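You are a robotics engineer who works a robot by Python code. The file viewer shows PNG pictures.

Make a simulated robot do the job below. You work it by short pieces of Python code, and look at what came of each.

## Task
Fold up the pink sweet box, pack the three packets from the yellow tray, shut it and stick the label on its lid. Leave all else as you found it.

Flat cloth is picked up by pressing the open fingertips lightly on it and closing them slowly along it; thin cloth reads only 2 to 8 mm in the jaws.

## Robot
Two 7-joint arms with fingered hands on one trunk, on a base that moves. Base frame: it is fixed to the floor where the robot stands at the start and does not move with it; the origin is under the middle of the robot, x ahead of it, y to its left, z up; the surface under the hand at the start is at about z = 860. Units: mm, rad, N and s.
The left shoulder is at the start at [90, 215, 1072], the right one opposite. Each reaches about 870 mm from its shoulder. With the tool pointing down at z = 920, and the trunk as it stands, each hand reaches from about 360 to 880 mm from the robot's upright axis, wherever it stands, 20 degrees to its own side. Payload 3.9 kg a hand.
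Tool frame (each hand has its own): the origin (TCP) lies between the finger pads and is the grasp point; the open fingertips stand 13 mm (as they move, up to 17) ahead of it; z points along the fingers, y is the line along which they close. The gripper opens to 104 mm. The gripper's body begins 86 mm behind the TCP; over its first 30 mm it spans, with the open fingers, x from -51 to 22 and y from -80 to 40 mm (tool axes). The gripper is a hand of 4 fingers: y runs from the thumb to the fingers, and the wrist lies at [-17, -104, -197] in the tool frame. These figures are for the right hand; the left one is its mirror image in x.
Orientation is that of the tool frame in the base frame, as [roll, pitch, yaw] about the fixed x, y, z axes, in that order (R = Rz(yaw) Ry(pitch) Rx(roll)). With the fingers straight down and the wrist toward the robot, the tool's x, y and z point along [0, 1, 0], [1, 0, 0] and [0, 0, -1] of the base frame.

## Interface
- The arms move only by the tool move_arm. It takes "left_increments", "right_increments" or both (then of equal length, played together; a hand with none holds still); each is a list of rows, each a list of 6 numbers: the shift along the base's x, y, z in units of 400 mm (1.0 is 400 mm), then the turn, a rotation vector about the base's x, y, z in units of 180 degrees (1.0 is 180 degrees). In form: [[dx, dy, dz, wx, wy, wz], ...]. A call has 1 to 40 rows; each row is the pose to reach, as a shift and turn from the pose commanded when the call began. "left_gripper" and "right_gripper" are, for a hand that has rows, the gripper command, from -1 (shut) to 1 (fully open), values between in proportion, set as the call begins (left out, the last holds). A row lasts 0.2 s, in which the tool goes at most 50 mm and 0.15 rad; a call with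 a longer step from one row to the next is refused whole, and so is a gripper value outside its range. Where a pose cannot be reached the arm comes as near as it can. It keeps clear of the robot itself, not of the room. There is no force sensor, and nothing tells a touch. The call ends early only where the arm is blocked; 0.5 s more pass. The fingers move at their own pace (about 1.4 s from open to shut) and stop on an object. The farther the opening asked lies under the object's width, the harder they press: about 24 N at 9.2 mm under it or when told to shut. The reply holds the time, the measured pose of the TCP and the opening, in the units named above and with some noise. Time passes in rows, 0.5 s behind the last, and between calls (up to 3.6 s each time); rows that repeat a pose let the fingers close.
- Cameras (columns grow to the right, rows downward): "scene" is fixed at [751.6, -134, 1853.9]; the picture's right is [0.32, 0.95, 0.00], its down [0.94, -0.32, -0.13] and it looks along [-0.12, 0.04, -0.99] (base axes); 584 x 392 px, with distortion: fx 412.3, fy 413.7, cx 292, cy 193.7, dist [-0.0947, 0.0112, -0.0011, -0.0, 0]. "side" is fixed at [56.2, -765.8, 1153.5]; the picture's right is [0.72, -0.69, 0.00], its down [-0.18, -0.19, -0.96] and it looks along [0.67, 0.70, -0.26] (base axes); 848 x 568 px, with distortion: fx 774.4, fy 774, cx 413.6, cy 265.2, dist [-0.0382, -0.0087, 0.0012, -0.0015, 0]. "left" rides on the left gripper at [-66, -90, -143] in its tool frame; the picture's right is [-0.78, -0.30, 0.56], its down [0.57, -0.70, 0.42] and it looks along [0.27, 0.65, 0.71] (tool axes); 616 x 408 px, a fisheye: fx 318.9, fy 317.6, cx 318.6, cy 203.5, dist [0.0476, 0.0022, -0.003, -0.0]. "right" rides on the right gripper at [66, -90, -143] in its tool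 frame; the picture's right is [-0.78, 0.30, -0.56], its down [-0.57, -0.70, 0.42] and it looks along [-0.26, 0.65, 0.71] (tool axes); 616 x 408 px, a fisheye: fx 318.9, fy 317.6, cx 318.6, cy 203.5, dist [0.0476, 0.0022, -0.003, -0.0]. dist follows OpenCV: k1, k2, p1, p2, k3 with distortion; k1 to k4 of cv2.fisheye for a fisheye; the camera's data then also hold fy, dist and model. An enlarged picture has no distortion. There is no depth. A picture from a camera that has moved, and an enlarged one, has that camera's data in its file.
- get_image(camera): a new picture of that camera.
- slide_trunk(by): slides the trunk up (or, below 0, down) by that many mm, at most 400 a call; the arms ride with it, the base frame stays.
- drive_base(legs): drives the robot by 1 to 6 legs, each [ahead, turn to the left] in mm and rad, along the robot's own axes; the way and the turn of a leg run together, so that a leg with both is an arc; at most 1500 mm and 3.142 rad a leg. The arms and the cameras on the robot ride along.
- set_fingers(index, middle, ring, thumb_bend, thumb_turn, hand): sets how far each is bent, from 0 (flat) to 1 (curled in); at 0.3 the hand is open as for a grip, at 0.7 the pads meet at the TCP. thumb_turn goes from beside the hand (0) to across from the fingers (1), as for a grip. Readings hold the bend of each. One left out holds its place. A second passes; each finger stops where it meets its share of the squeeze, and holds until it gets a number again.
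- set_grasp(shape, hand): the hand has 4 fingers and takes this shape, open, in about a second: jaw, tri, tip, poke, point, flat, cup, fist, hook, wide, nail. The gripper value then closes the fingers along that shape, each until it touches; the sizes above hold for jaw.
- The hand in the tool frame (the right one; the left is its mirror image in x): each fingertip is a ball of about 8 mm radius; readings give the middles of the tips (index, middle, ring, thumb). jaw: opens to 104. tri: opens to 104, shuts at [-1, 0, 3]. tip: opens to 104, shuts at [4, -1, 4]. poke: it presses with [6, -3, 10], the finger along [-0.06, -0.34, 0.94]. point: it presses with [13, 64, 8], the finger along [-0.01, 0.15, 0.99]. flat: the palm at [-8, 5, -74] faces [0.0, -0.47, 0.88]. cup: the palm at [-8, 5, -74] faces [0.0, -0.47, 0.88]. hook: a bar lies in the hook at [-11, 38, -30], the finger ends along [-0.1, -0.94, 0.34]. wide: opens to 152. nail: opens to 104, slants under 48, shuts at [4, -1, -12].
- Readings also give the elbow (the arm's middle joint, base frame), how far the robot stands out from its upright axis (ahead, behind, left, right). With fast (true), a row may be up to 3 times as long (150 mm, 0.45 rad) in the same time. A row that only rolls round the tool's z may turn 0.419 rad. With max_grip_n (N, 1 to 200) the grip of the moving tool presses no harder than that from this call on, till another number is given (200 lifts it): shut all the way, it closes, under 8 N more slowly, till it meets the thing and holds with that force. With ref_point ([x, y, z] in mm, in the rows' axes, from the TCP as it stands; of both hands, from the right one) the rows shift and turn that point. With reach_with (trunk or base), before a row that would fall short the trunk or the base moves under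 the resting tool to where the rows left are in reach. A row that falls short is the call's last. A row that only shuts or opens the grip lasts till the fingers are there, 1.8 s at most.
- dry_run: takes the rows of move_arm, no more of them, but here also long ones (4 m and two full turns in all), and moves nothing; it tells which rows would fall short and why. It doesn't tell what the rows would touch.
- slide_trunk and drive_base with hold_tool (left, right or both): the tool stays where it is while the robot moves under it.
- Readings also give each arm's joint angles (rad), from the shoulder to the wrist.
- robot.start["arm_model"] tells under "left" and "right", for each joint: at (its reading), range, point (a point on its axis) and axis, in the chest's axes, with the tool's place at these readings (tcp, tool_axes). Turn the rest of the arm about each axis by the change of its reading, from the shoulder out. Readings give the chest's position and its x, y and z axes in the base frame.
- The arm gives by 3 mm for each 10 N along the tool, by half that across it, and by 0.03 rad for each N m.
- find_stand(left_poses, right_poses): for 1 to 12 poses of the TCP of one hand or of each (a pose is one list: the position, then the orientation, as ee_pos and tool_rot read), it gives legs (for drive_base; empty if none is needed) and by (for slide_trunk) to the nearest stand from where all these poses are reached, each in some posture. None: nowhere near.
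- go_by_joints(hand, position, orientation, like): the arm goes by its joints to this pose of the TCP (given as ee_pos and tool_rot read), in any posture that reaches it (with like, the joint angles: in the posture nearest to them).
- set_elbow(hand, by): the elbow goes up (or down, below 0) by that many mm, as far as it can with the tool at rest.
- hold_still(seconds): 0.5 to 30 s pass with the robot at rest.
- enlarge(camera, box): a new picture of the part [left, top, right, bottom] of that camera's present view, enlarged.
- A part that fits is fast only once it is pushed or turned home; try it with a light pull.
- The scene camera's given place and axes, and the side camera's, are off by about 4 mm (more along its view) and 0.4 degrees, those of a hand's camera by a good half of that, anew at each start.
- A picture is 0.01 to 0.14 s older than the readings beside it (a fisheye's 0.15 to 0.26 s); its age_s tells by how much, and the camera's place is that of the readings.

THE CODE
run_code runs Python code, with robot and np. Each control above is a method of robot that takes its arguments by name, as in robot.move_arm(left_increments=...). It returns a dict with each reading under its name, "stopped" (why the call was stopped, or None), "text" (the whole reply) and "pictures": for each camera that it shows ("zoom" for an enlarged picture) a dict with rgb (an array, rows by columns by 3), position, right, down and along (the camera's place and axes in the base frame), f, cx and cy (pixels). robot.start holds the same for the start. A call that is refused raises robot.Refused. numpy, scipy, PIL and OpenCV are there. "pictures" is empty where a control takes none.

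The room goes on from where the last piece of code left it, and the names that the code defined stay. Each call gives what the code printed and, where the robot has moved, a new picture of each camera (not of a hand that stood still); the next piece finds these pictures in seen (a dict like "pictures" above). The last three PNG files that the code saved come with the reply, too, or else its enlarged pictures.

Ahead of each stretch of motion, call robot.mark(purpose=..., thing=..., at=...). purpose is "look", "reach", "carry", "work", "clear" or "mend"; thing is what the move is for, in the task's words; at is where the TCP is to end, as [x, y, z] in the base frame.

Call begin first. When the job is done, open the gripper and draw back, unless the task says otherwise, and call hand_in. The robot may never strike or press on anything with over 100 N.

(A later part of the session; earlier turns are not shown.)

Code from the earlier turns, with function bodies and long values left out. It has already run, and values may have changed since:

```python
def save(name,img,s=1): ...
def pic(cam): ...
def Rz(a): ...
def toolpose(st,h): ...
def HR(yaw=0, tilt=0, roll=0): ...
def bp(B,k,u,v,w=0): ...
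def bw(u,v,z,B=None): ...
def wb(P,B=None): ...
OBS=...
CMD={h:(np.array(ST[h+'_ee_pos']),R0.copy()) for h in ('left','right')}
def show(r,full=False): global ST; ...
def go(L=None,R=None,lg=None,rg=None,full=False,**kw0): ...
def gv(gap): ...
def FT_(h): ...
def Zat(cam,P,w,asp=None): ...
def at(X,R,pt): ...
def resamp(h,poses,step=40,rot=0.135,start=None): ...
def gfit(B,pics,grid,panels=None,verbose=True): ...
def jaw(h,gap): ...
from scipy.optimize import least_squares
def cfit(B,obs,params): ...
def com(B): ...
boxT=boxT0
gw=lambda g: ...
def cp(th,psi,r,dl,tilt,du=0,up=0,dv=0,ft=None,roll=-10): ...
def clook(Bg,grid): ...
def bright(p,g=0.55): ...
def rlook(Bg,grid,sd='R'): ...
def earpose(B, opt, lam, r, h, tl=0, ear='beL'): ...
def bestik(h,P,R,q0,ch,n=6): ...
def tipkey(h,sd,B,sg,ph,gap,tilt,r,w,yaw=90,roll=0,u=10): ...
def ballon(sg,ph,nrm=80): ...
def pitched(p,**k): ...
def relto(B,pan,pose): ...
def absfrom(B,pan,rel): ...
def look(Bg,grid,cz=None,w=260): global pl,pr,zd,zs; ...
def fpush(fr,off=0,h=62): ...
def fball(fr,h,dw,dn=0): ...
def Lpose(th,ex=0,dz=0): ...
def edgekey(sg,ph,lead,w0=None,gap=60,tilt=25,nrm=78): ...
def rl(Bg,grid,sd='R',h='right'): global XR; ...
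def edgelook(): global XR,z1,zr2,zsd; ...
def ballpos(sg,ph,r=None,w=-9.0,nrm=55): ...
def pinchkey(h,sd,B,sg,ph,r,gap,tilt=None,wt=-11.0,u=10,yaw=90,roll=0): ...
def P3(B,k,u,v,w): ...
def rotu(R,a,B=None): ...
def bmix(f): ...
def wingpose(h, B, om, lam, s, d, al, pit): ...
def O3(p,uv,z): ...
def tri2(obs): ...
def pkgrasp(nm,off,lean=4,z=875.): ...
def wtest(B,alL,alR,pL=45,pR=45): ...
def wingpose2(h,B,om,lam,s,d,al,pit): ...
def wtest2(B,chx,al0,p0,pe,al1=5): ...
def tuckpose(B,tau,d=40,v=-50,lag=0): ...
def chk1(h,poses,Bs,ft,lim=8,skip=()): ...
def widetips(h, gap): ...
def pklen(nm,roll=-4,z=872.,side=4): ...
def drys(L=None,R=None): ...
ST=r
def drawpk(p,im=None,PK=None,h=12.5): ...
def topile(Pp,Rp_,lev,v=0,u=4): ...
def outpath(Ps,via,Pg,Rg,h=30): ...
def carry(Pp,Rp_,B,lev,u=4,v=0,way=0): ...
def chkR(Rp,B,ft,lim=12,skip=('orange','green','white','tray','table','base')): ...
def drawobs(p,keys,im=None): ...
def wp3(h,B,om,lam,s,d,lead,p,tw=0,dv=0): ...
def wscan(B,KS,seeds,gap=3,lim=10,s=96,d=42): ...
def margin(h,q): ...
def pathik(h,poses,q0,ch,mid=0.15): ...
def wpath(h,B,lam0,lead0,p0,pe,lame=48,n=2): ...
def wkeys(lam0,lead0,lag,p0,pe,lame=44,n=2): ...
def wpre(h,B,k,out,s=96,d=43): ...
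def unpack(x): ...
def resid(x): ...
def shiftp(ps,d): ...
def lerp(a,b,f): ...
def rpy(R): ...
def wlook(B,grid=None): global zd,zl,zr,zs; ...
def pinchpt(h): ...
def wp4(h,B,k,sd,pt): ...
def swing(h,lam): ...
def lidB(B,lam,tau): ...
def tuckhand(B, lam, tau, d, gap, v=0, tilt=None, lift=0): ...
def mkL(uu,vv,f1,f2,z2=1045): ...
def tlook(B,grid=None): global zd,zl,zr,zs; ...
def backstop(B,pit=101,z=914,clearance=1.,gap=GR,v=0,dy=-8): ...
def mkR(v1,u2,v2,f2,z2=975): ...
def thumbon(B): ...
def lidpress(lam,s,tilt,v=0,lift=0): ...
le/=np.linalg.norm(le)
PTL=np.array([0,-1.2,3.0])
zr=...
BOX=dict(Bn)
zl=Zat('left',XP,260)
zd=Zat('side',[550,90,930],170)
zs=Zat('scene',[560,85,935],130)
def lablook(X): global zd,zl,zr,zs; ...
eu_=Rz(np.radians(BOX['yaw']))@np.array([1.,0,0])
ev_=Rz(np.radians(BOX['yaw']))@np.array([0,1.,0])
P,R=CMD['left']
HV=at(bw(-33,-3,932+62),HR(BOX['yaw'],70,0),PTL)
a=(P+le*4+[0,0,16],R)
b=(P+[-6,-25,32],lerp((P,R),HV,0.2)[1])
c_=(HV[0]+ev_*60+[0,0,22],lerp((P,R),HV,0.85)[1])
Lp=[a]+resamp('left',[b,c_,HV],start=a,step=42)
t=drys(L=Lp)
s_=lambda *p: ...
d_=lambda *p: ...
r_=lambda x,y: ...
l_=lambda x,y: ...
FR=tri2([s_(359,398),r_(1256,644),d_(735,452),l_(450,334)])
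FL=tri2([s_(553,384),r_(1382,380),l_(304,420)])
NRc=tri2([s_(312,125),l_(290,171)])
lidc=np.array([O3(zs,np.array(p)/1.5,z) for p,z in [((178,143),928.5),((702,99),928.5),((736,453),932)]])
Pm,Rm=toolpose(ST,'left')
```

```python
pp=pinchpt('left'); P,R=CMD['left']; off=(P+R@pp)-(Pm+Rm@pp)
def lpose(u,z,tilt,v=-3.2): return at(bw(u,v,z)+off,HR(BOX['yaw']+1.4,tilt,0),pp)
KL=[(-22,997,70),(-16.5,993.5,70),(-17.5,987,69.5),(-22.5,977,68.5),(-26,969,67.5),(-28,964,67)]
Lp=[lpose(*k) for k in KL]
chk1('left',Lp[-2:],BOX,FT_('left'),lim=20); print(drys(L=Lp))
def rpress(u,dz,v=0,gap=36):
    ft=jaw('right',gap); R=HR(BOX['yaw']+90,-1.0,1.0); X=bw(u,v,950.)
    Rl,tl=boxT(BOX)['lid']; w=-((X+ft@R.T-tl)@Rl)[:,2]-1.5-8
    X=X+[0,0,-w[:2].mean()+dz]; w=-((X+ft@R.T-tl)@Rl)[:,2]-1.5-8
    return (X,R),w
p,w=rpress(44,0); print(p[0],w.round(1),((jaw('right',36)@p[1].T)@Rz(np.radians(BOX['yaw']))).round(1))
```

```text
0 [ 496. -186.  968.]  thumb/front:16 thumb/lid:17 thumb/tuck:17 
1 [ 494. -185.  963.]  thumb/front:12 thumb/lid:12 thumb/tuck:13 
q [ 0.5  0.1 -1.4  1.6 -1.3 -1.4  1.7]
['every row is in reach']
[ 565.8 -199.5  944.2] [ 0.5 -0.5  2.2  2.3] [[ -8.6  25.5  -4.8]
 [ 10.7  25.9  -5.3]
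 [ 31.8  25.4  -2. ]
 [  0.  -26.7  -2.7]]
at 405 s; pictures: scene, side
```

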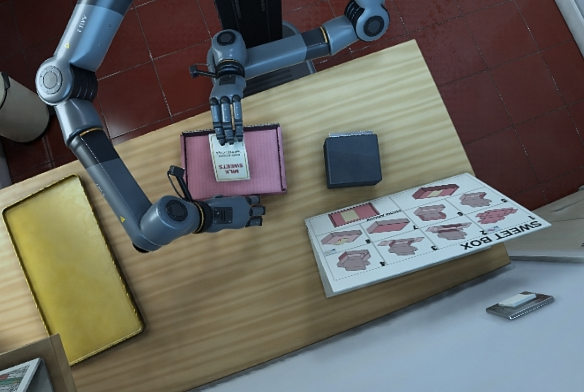

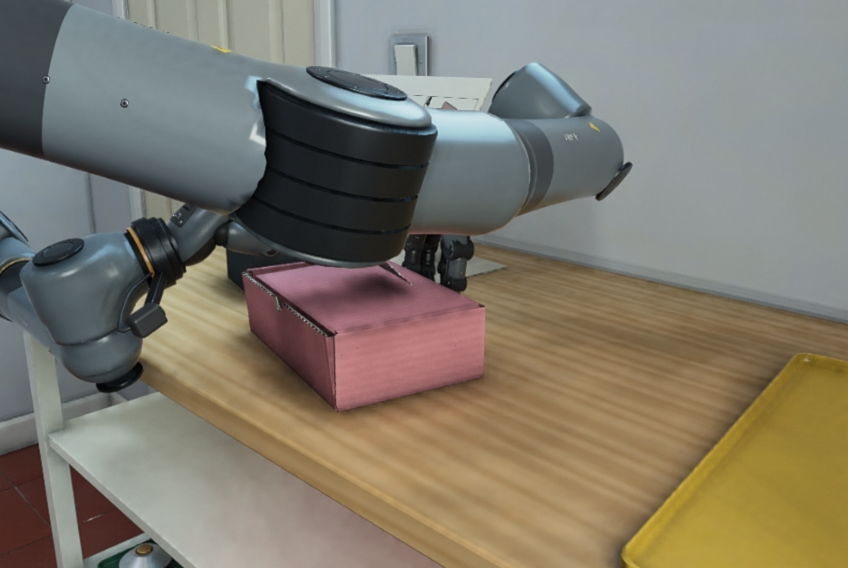

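```python
def rpress(u,dz,v=0,gap=36,ft=None):
    ft=jaw('right',gap) if ft is None else ft; Rl,tl=boxT(BOX)['lid']
    def ww(x):
        R=HR(BOX['yaw']+90,x[0],x[1]); X=bw(u,v,x[2]); return -((X+ft@R.T-tl)@Rl)[:,2]-1.5-8
    s=least_squares(lambda x: ww(x)[[0,1,3]]-dz,[0,0,945.]); x=s.x
    return (bw(u,v,x[2]),HR(BOX['yaw']+90,x[0],x[1])),x
RH,x=rpress(46,22); print(x)
Pr,Rr=CMD['right']
Rp=[(Pr+eu_*5+[0,0,6],Rr),(Pr+eu_*6+[0,0,30],lerp((Pr,Rr),RH,0.2)[1]),(Pr+eu_*0+[0,0,52],lerp((Pr,Rr),RH,0.45)[1]),(RH[0]+eu_*26+[0,0,5],lerp((Pr,Rr),RH,0.7)[1]),(RH[0]+eu_*10+[0,0,3],lerp((Pr,Rr),RH,0.9)[1]),RH]
chk1('right',Rp,BOX,jaw('right',45),lim=8); t=drys(L=Lp,R=Rp); print(t)
if 'every' in t[0]:
    robot.mark(purpose='carry',thing='label',at=Lp[-1][0].tolist())
    r=go(L=Lp,R=Rp,rg=gv(36),full=True)
    lablook(bw(10,0,940))
```

```text
[  1.4  -1.9 965.1]
0 [ 618. -209.  920.]  indextip/back:6 thumb/back:6 thumb/lid:6 index/back:7 thumbtip/back:7 index/lid:7 
1 [ 619. -210.  944.]   
2 [ 613. -208.  966.]   
3 [ 593. -206.  970.]   
4 [ 577. -202.  968.]   
5 [ 568. -200.  965.]   
q [ 0.7  1.3 -0.6  1.7 -1.2  1.2  2.1]
['every row is in reach']
t 406.5 stopped None chest [48.5, -1.8, 1174.3]
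  left [ 493.5 -184.4  962.8] dev [-0.1  1.1  0.1] [-0.  -0.6 -0. ] gap 1.8 q [ 0.6  0.1 -1.4  1.6 -1.3 -1.4  1.7]
     wide [0.71, 0.71, 0.72, 0.71, 1.0] [[-7.0, 5.6, 2.5], [10.8, 6.8, 2.6], [30.2, 3.3, -1.1], [0.5, -4.8, 0.9]] [279.7, 224.8, 929.7]
  right [ 566.4 -200.2  965.9] dev [-1.3 -0.2  0.8] [ 0.1 -0.1 -0.1] gap 36.0 q [ 0.6  1.3 -0.6  1.7 -1.2  1.2  2.1]
     jaw [0.57, 0.56, 0.56, 0.56, 1.0] [[9.1, 24.8, 4.3], [-10.7, 26.0, 4.1], [-31.8, 26.3, 1.7], [0.0, -26.6, 2.9]] [257.4, -480.7, 1124.8]
  TXT ["left joints allow a turn about the tool's z of: [3.142, -0.524]", "right joints allow a turn about the tool's z of: [0.524, -5.411]"]
at 406 s; pictures: scene, right, left, side, a.png, b.png, c.png
```

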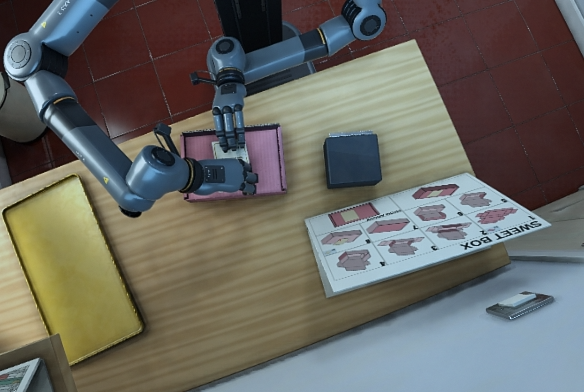

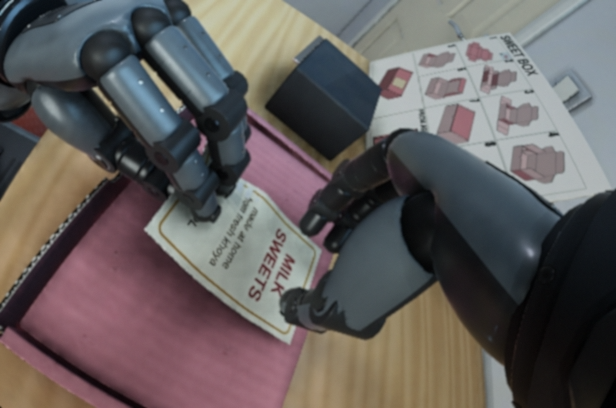

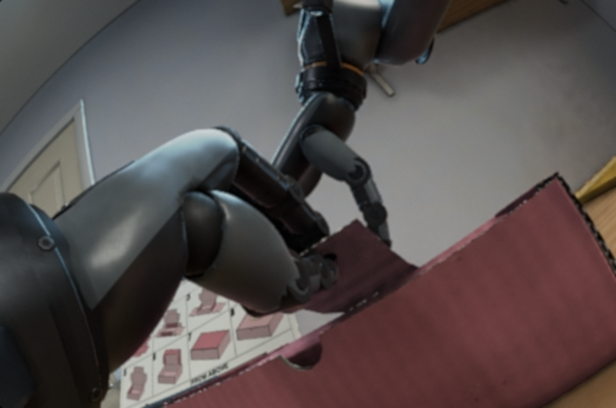

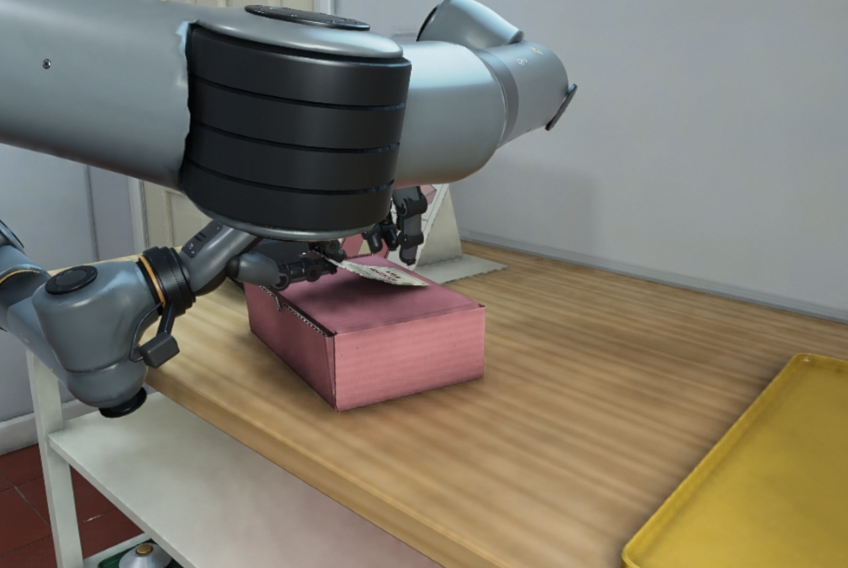

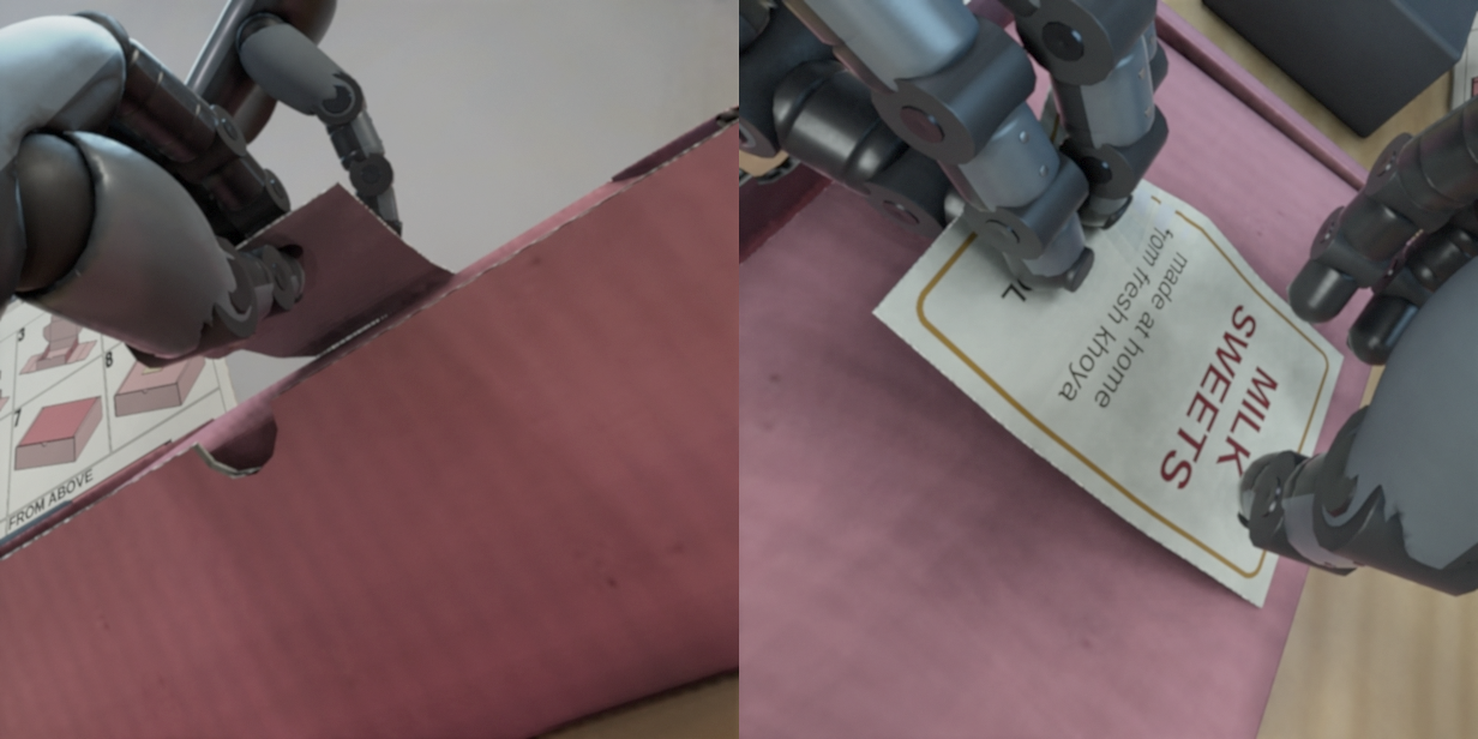

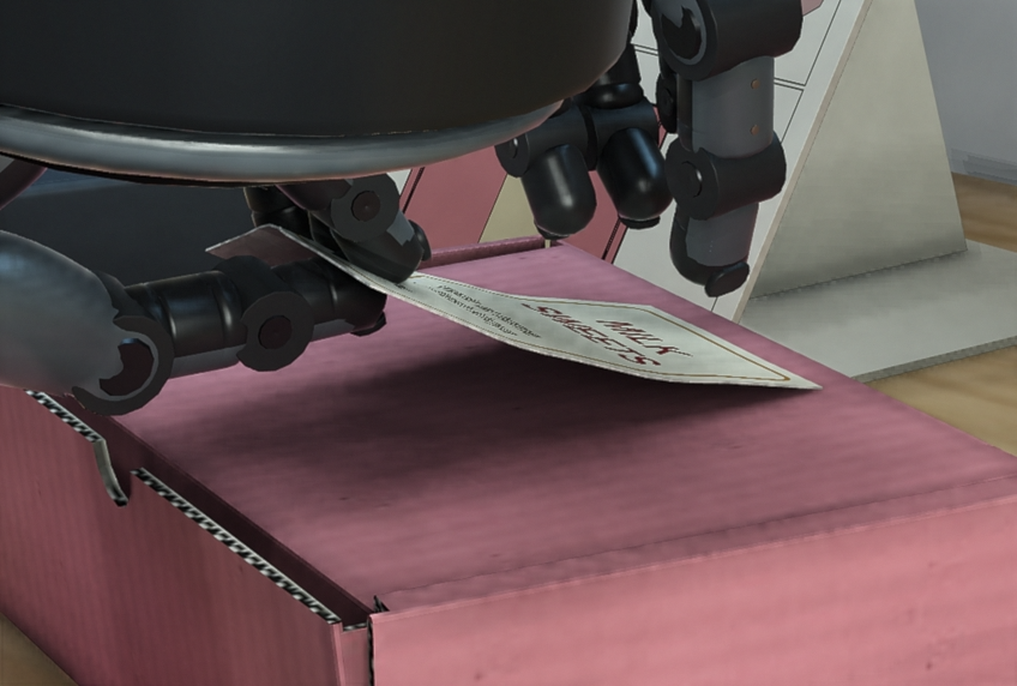

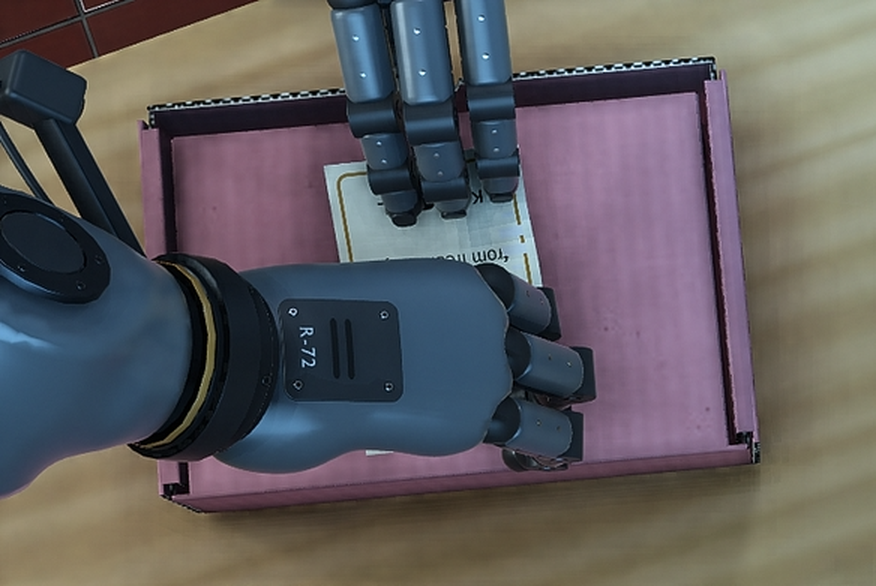

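```python
FR=tri2([s_(366,455),r_(1262,606),d_(822,388)]); FL=tri2([r_(1344,357),d_(652,305)]); NRc=tri2([s_(323,165),r_(873,315),d_(268,224)])
print(wb(FR),wb(FL),wb(NRc)); print(wb(O3(zr,r_(1262,606)[1],932.)),wb(O3(zr,r_(1344,357)[1],932.)),wb(O3(zd,d_(822,388)[1],932.)),wb(O3(zd,d_(652,305)[1],932.)))
print([wb(O3(zs,np.array(p)/1.5,z)).round(1) for p,z in [((172,139),928.5),((696,94),928.5),((730,446),932)]])
```

```text
[ 67.2 -36.2 930.7] [ 65.4  38.7 932.1] [-45.1 -36.7 977.4]
[ 66.1 -37.  932. ] [ 65.   38.9 932. ] [ 65.8 -38.8 932. ] [ 66.  39. 932.]
[array([ -67. , -104.5,  928.5]), array([-66.5, 105.4, 928.5]), array([ 77.2, 106.2, 932. ])]
at 406 s; pictures: none, as the robot has not moved
```

```python
ftR=np.array(ST['right_fingertips'])
P,R=CMD['left']; L1=(P-eu_*3.0+[0,0,-0.5],R)
Rp=[rpress(44,dz,0,ft=ftR)[0] for dz in (14,6,0.5,-3.0)]
robot.mark(purpose='work',thing='label',at=Rp[-1][0].tolist())
r=go(L=[L1]*4,R=Rp,full=True)
lablook(bw(10,0,940))
```

```text
t 407.6 stopped None chest [49.0, -1.1, 1174.7]
  left [ 491.5 -183.5  961.6] dev [ 0.8  1.2 -0.6] [-0.  -0.6 -0. ] gap 1.8 q [ 0.6  0.1 -1.4  1.6 -1.3 -1.4  1.7]
     wide [0.71, 0.71, 0.72, 0.71, 1.0] [[-7.0, 5.6, 2.5], [10.8, 6.8, 2.6], [30.2, 3.3, -1.1], [0.4, -5.3, 1.7]] [279.5, 221.5, 929.1]
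  right [ 566.4 -198.9  943.8] dev [0.6 0.6 4.1] [ 0.2 -0.2 -0.1] gap 36.6 q [ 0.6  1.2 -0.6  1.7 -1.2  1.1  2.1]
     jaw [0.57, 0.56, 0.56, 0.55, 1.0] [[9.1, 24.8, 4.3], [-10.7, 26.0, 4.1], [-31.8, 26.3, 1.7], [0.0, -26.6, 2.9]] [256.2, -479.0, 1115.6]
  TXT ["left joints allow a turn about the tool's z of: [3.316, -0.524]", "right joints allow a turn about the tool's z of: [0.524, -5.411]"]
at 408 s; pictures: scene, right, side, a.png, b.png, c.png
```

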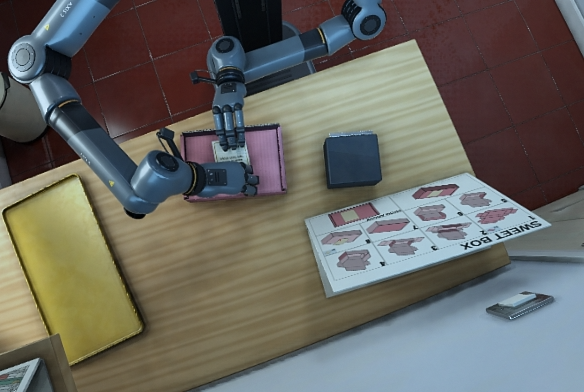

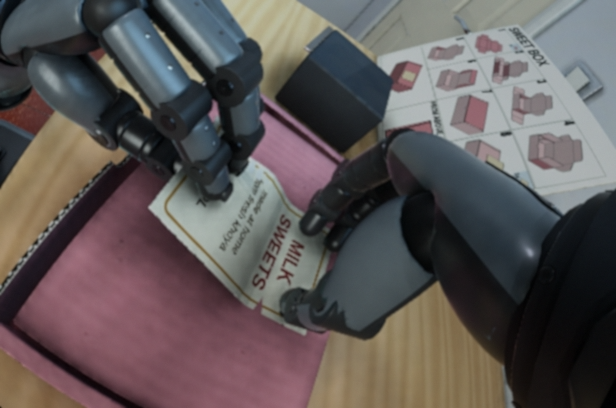

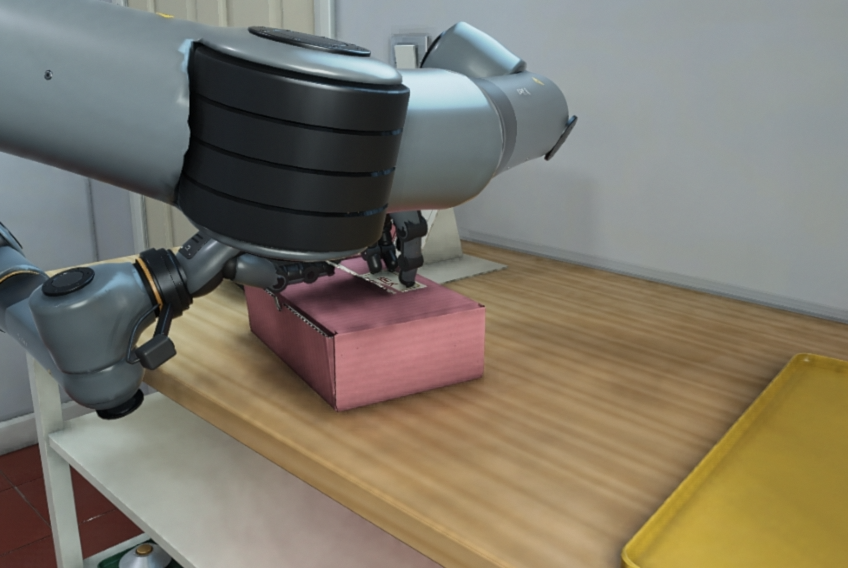

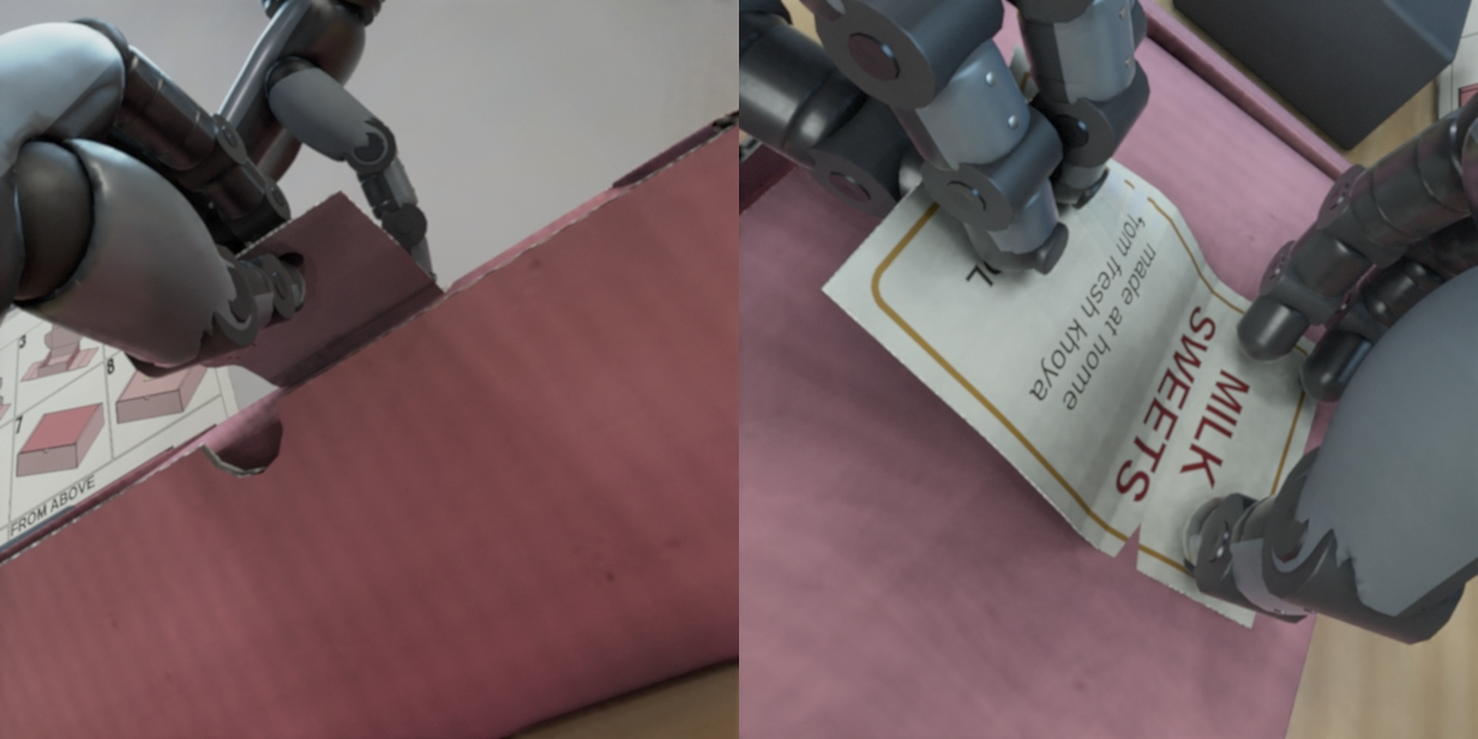

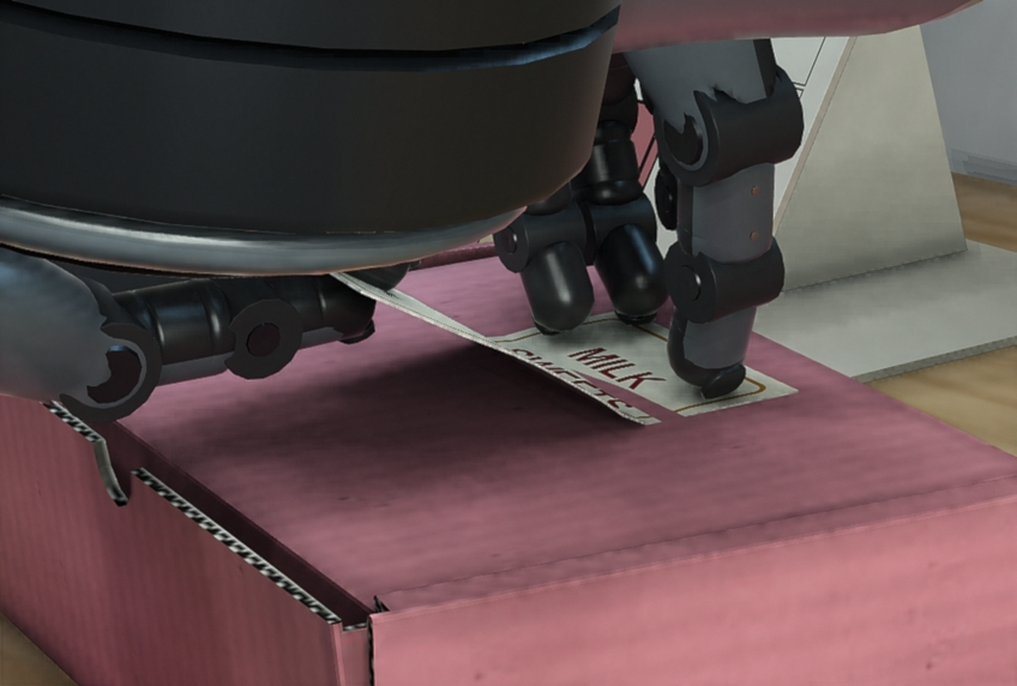

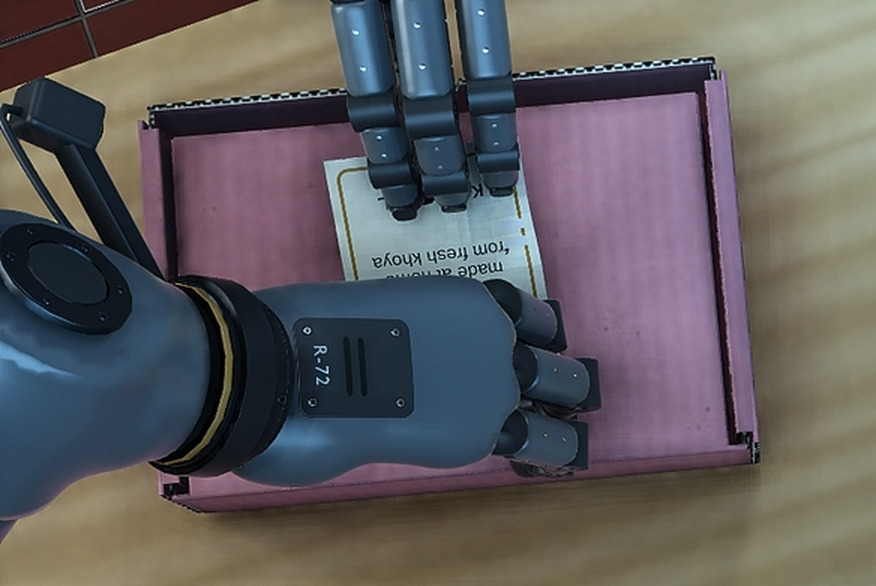

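```python
P,R=CMD['left']
Lp=[(P+[0,0,1],R),(P+[0,0,3],R),(P+[0,0,4],R),(P-eu_*8+[0,0,5],R),(P-eu_*22+[0,0,6],R),(P-eu_*42+ev_*6+[0,0,12],R),(P-eu_*55+ev_*36+[0,0,30],R)]
chk1('left',Lp,BOX,jaw('left',26),lim=10); t=drys(L=Lp); print(t)
if 'every' in t[0]:
    robot.mark(purpose='clear',thing='label',at=Lp[-1][0].tolist())
    r=go(L=Lp,lg=gw(26),full=True)
    lablook(bw(5,0,935))
```

```text
0 [ 491. -185.  963.]  thumb/lid:-0 thumb/tuck:2 thumb/front:3 thumbtip/lid:4 HH39
1 [ 491. -185.  965.]  thumb/lid:2 thumb/tuck:4 thumb/front:5 thumbtip/lid:6 HH39
2 [ 491. -185.  966.]  thumb/lid:3 thumb/tuck:5 thumb/front:6 thumbtip/lid:7 HH38
3 [ 483. -183.  967.]  thumb/lid:4 thumb/tuck:4 thumb/front:5 thumbtip/lid:9 
4 [ 469. -179.  968.]  thumb/front:4 thumb/lid:9 thumb/tuck:9 thumbtip/lid:10 
5 [ 451. -169.  974.]   
6 [ 446. -137.  992.]   
q [ 0.5  0.3 -1.5  1.9 -1.3 -1.4  1.6]
['every row is in reach']
t 409.4 stopped None chest [48.9, 1.4, 1174.1]
  left [ 445.4 -134.9  992.2] dev [-0.5  1.7  0. ] [-0.1 -0.6 -0.3] gap 26.8 q [ 0.5  0.3 -1.5  1.9 -1.3 -1.4  1.6]
     wide [0.6, 0.6, 0.6, 0.59, 1.0] [[-8.9, 20.3, 4.0], [11.2, 20.0, 4.2], [31.0, 20.9, 0.1], [0.0, -22.2, 3.0]] [266.0, 266.5, 924.0]
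  right [ 564.5 -197.3  944. ] dev [-1.3  2.2  4.3] [-0.1 -0.2 -0.2] gap 35.4 q [ 0.6  1.2 -0.6  1.7 -1.2  1.1  2.1]
     jaw [0.56, 0.56, 0.56, 0.56, 1.0] [[9.1, 24.8, 4.3], [-10.7, 26.0, 4.1], [-31.8, 26.3, 1.7], [0.0, -26.6, 2.9]] [255.0, -478.8, 1117.1]
  TXT ["left joints allow a turn about the tool's z of: [3.665, -0.873]"]
at 409 s; pictures: scene, left, side, a.png, b.png, c.png
```

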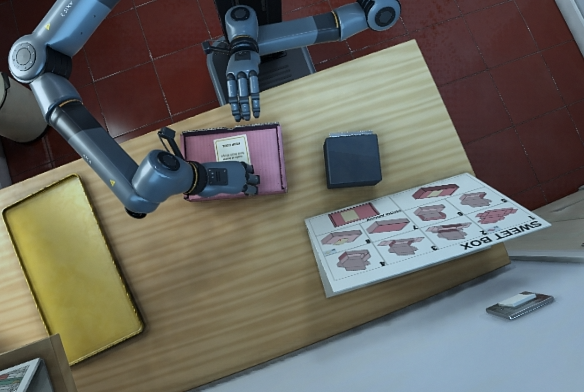

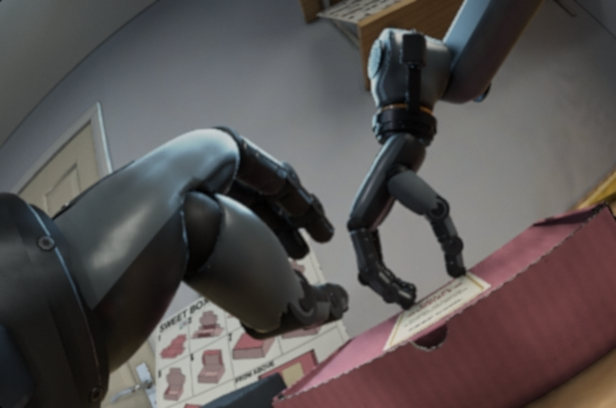

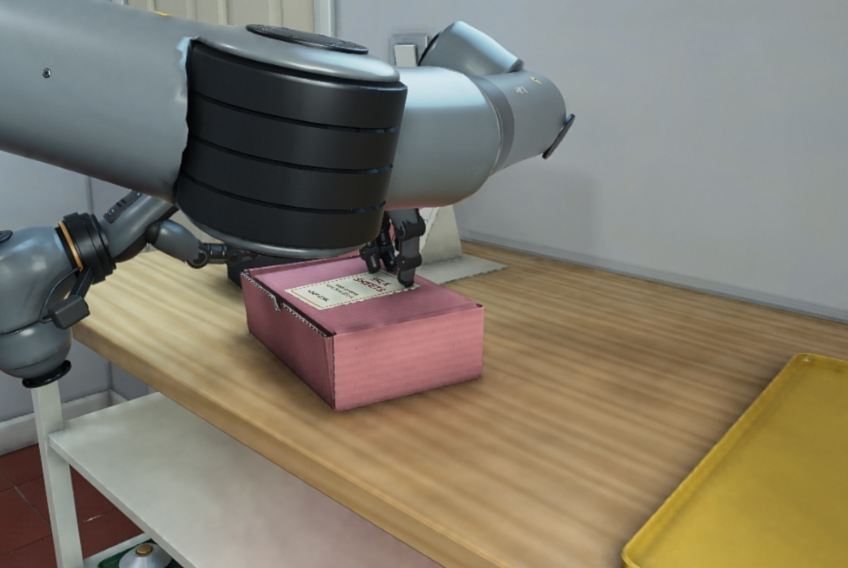

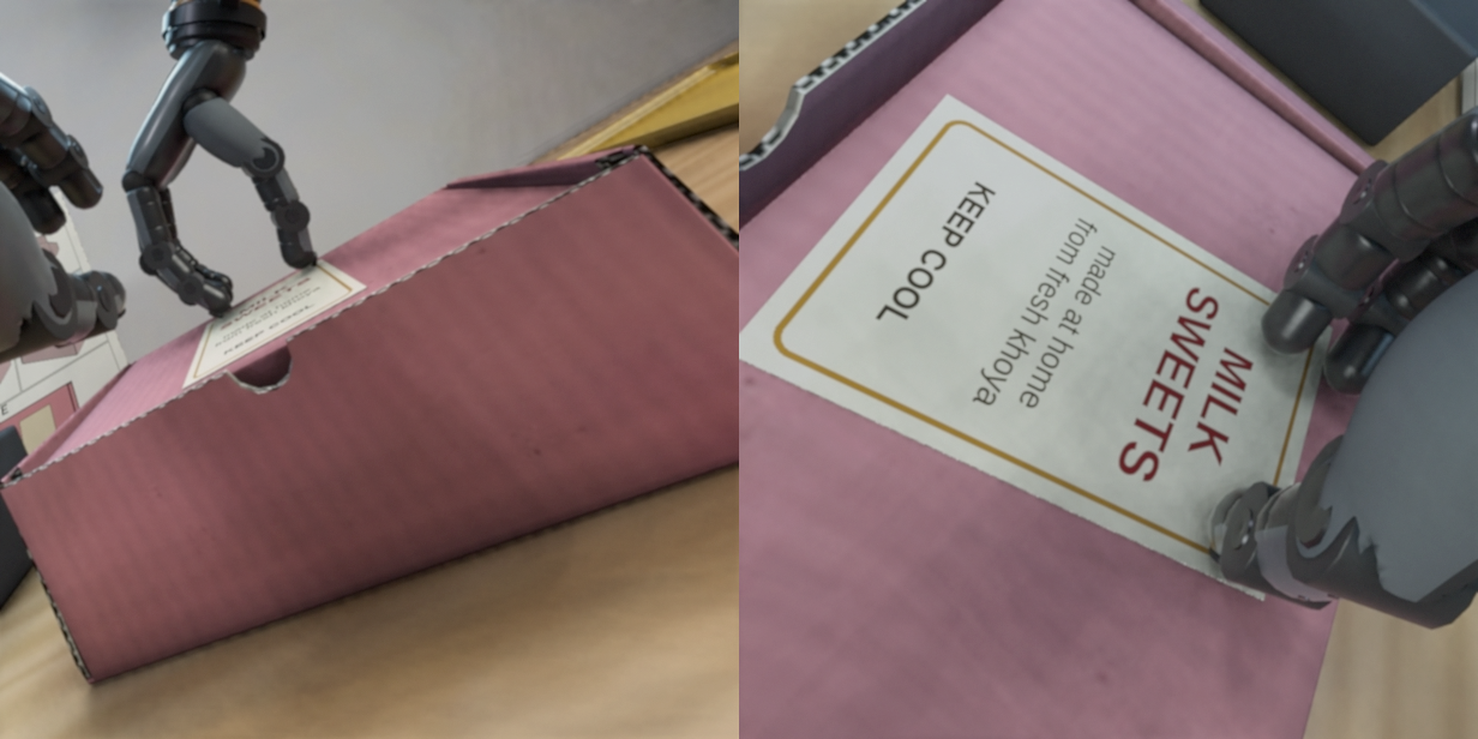

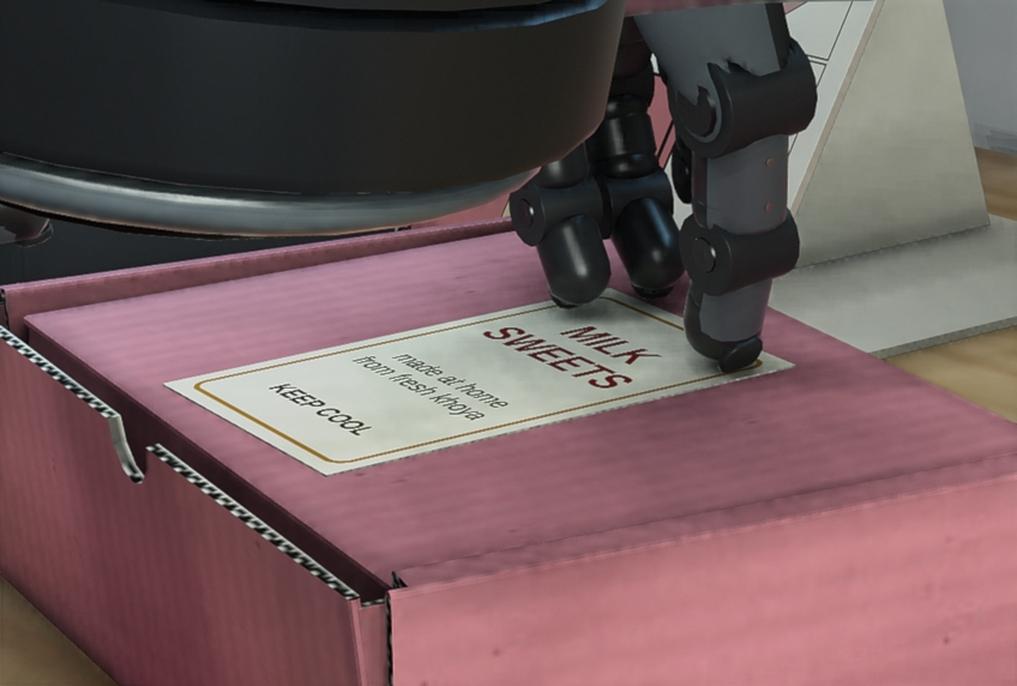

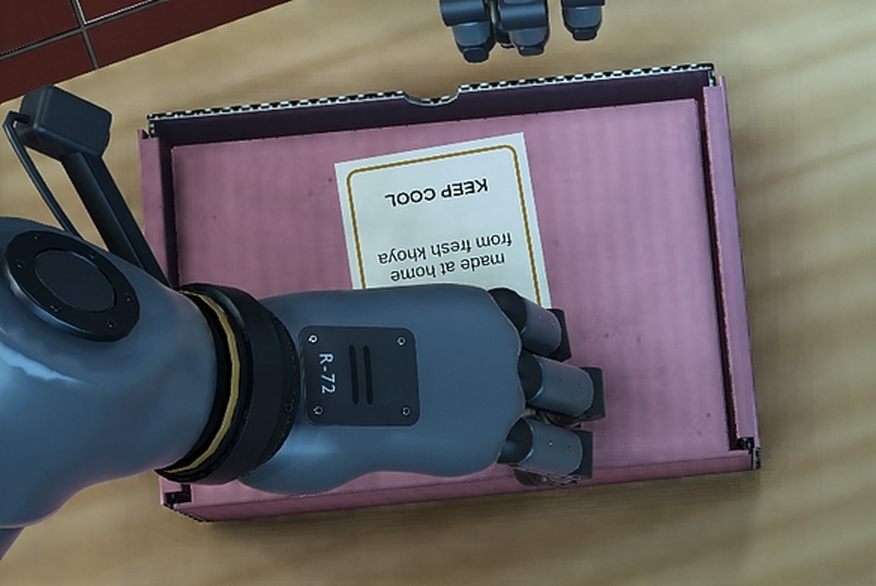

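```python
Bo=gfit(BOX,[zs,zd,pic('left'),pic('right')],[{'x':(3,1.5),'y':(3,1.5),'yaw':(1.5,0.75)},{'lid':(3,1),'back':(3,1.5)},{'front':(3,1.5)}]); BOX=dict(Bo)
N1=tri2([s_(334,163),d_(328,476)]); N2=tri2([s_(524,132),d_(163,384),r_(948,95)]); F1=tri2([r_(1265,601),d_(795,366)]); 
print(wb(N1),wb(N2),wb(F1),wb(O3(zd,d_(607,287)[1],932.)))
print([wb(O3(zs,np.array(p)/1.5,z)).round(1) for p,z in [((172,146),928.5),((695,100),928.5),((729,453),932)]])
Pm,Rm=toolpose(ST,'right'); print(np.array([wb(x) for x in Pm+np.array(ST['right_fingertips'])@Rm.T]).round(1))
z2=Zat('side',bw(45,0,935),90); save('a.png',z2['rgb'],1.2)
```

```text
gfit {'x': 521.7, 'y': -188.5, 'yaw': -13.6, 'lid': 92.6, 'back': 88.5, 'front': 84.6} 765
[-55.  -40.8 927.2] [-61.8  35.1 926.9] [ 56.9 -33.5 931. ] [ 50.8  40.8 932. ]
[array([ -68. , -104.4,  928.5]), array([-67. , 105.3, 928.5]), array([ 77.2, 105.5, 932. ])]
[[ 34.8  26.5 940.2]
 [ 54.6  27.5 940.7]
 [ 75.7  27.6 943.5]
 [ 43.5 -25.  940.4]]
at 409 s; pictures: a.png
```

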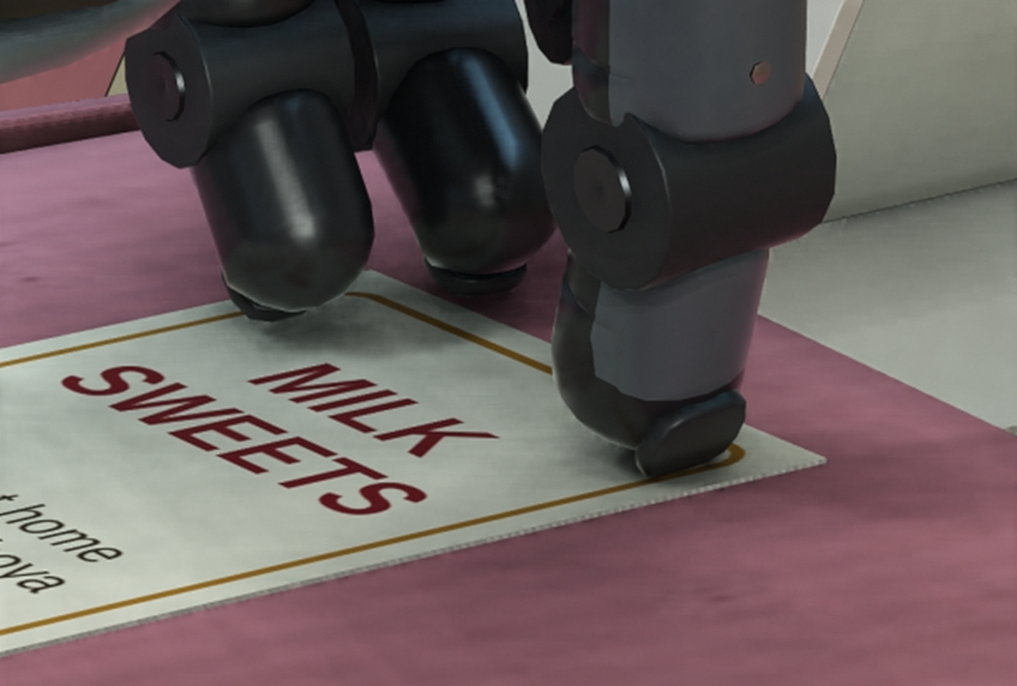

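```python
Pr,Rr=CMD['right']; P,R=CMD['left']
Rt=HR(BOX['yaw']+90,8,0)
Rp=[(Pr+[0,0,12],Rr),(Pr-ev_*22-eu_*8+[0,0,22],lerp((Pr,Rr),(Pr,Rt),0.3)[1]),(Pr-ev_*58-eu_*20+[0,0,22],lerp((Pr,Rr),(Pr,Rt),0.7)[1]),(Pr-ev_*90-eu_*28+[0,0,20],Rt)]
Lend=(np.array([450,20,1030.]),HR(BOX['yaw'],55,0))
Lp=resamp('left',[Lend],step=42)
t=drys(L=Lp,R=Rp); print(t,len(Lp)); chk1('left',Lp,BOX,jaw('left',60),lim=25)
if 'every' in t[0]:
    robot.mark(purpose='reach',thing='label',at=Rp[-1][0].tolist())
    r=go(L=Lp,R=Rp,lg=gw(70))
    r=robot.set_grasp(shape='flat',hand='right'); show(r,True)
    lablook(bw(5,0,935))
    N=[O3(zs,np.array(p)/1.5,930.) for p in []]
```

```text
['every row is in reach'] 4
0 [ 447.  -97. 1002.]   
1 [ 448.  -58. 1011.]   
2 [ 449.  -19. 1021.]   
3 [ 450.   20. 1030.]   
q [ 0.1  0.7 -1.1  2.5 -1.1 -1.1  1.3]
t 411.9 stopped None chest [50.4, 0.5, 1173.8]
  left [ 446.9   21.7 1030.9] dev [-3.1  1.7  0.9] [ 0.  -0.5 -0.2] gap 69.1 q [ 0.1  0.8 -1.1  2.5 -1.1 -1.1  1.4]
  right [ 517.3 -281.   958.9] dev [ 0.2 -0.8 -0.8] [-0.3 -0.3 -0.1] gap 36.4 q [ 0.2  1.5 -0.3  1.7 -0.9  1.1  1.8]
  TXT ["left joints allow a turn about the tool's z of: [0.0, -0.524]", "right joints allow a turn about the tool's z of: [0.873, -5.061]"]
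t 412.8 stopped None chest [50.4, 0.7, 1173.8]
  left [ 446.8   21.9 1030.7] dev [-3.2  1.9  0.7] [ 0.  -0.5 -0.2] gap 69.1 q [ 0.1  0.8 -1.1  2.5 -1.1 -1.1  1.4]
     wide [0.43, 0.43, 0.43, 0.44, 0.99] [[-10.6, 43.9, 4.2], [11.1, 43.3, 4.1], [32.1, 42.9, 1.0], [-0.5, -43.8, 3.4]] [151.2, 408.0, 949.7]
  right [ 517.3 -280.9  958.8] dev [ 0.2 -0.7 -0.9] [-0.3 -0.3 -0.2] gap 95.9 q [ 0.2  1.5 -0.3  1.7 -0.9  1.1  1.8]
     flat [0.02, 0.05, 0.03, 0.74, 0.07] [[15.9, 93.6, -22.4], [-11.6, 98.9, -12.1], [-37.8, 94.2, -21.3], [48.4, 50.7, -44.2]] [173.6, -509.1, 1149.5]
at 413 s; pictures: scene, right, left, side, a.png, b.png, c.png
```

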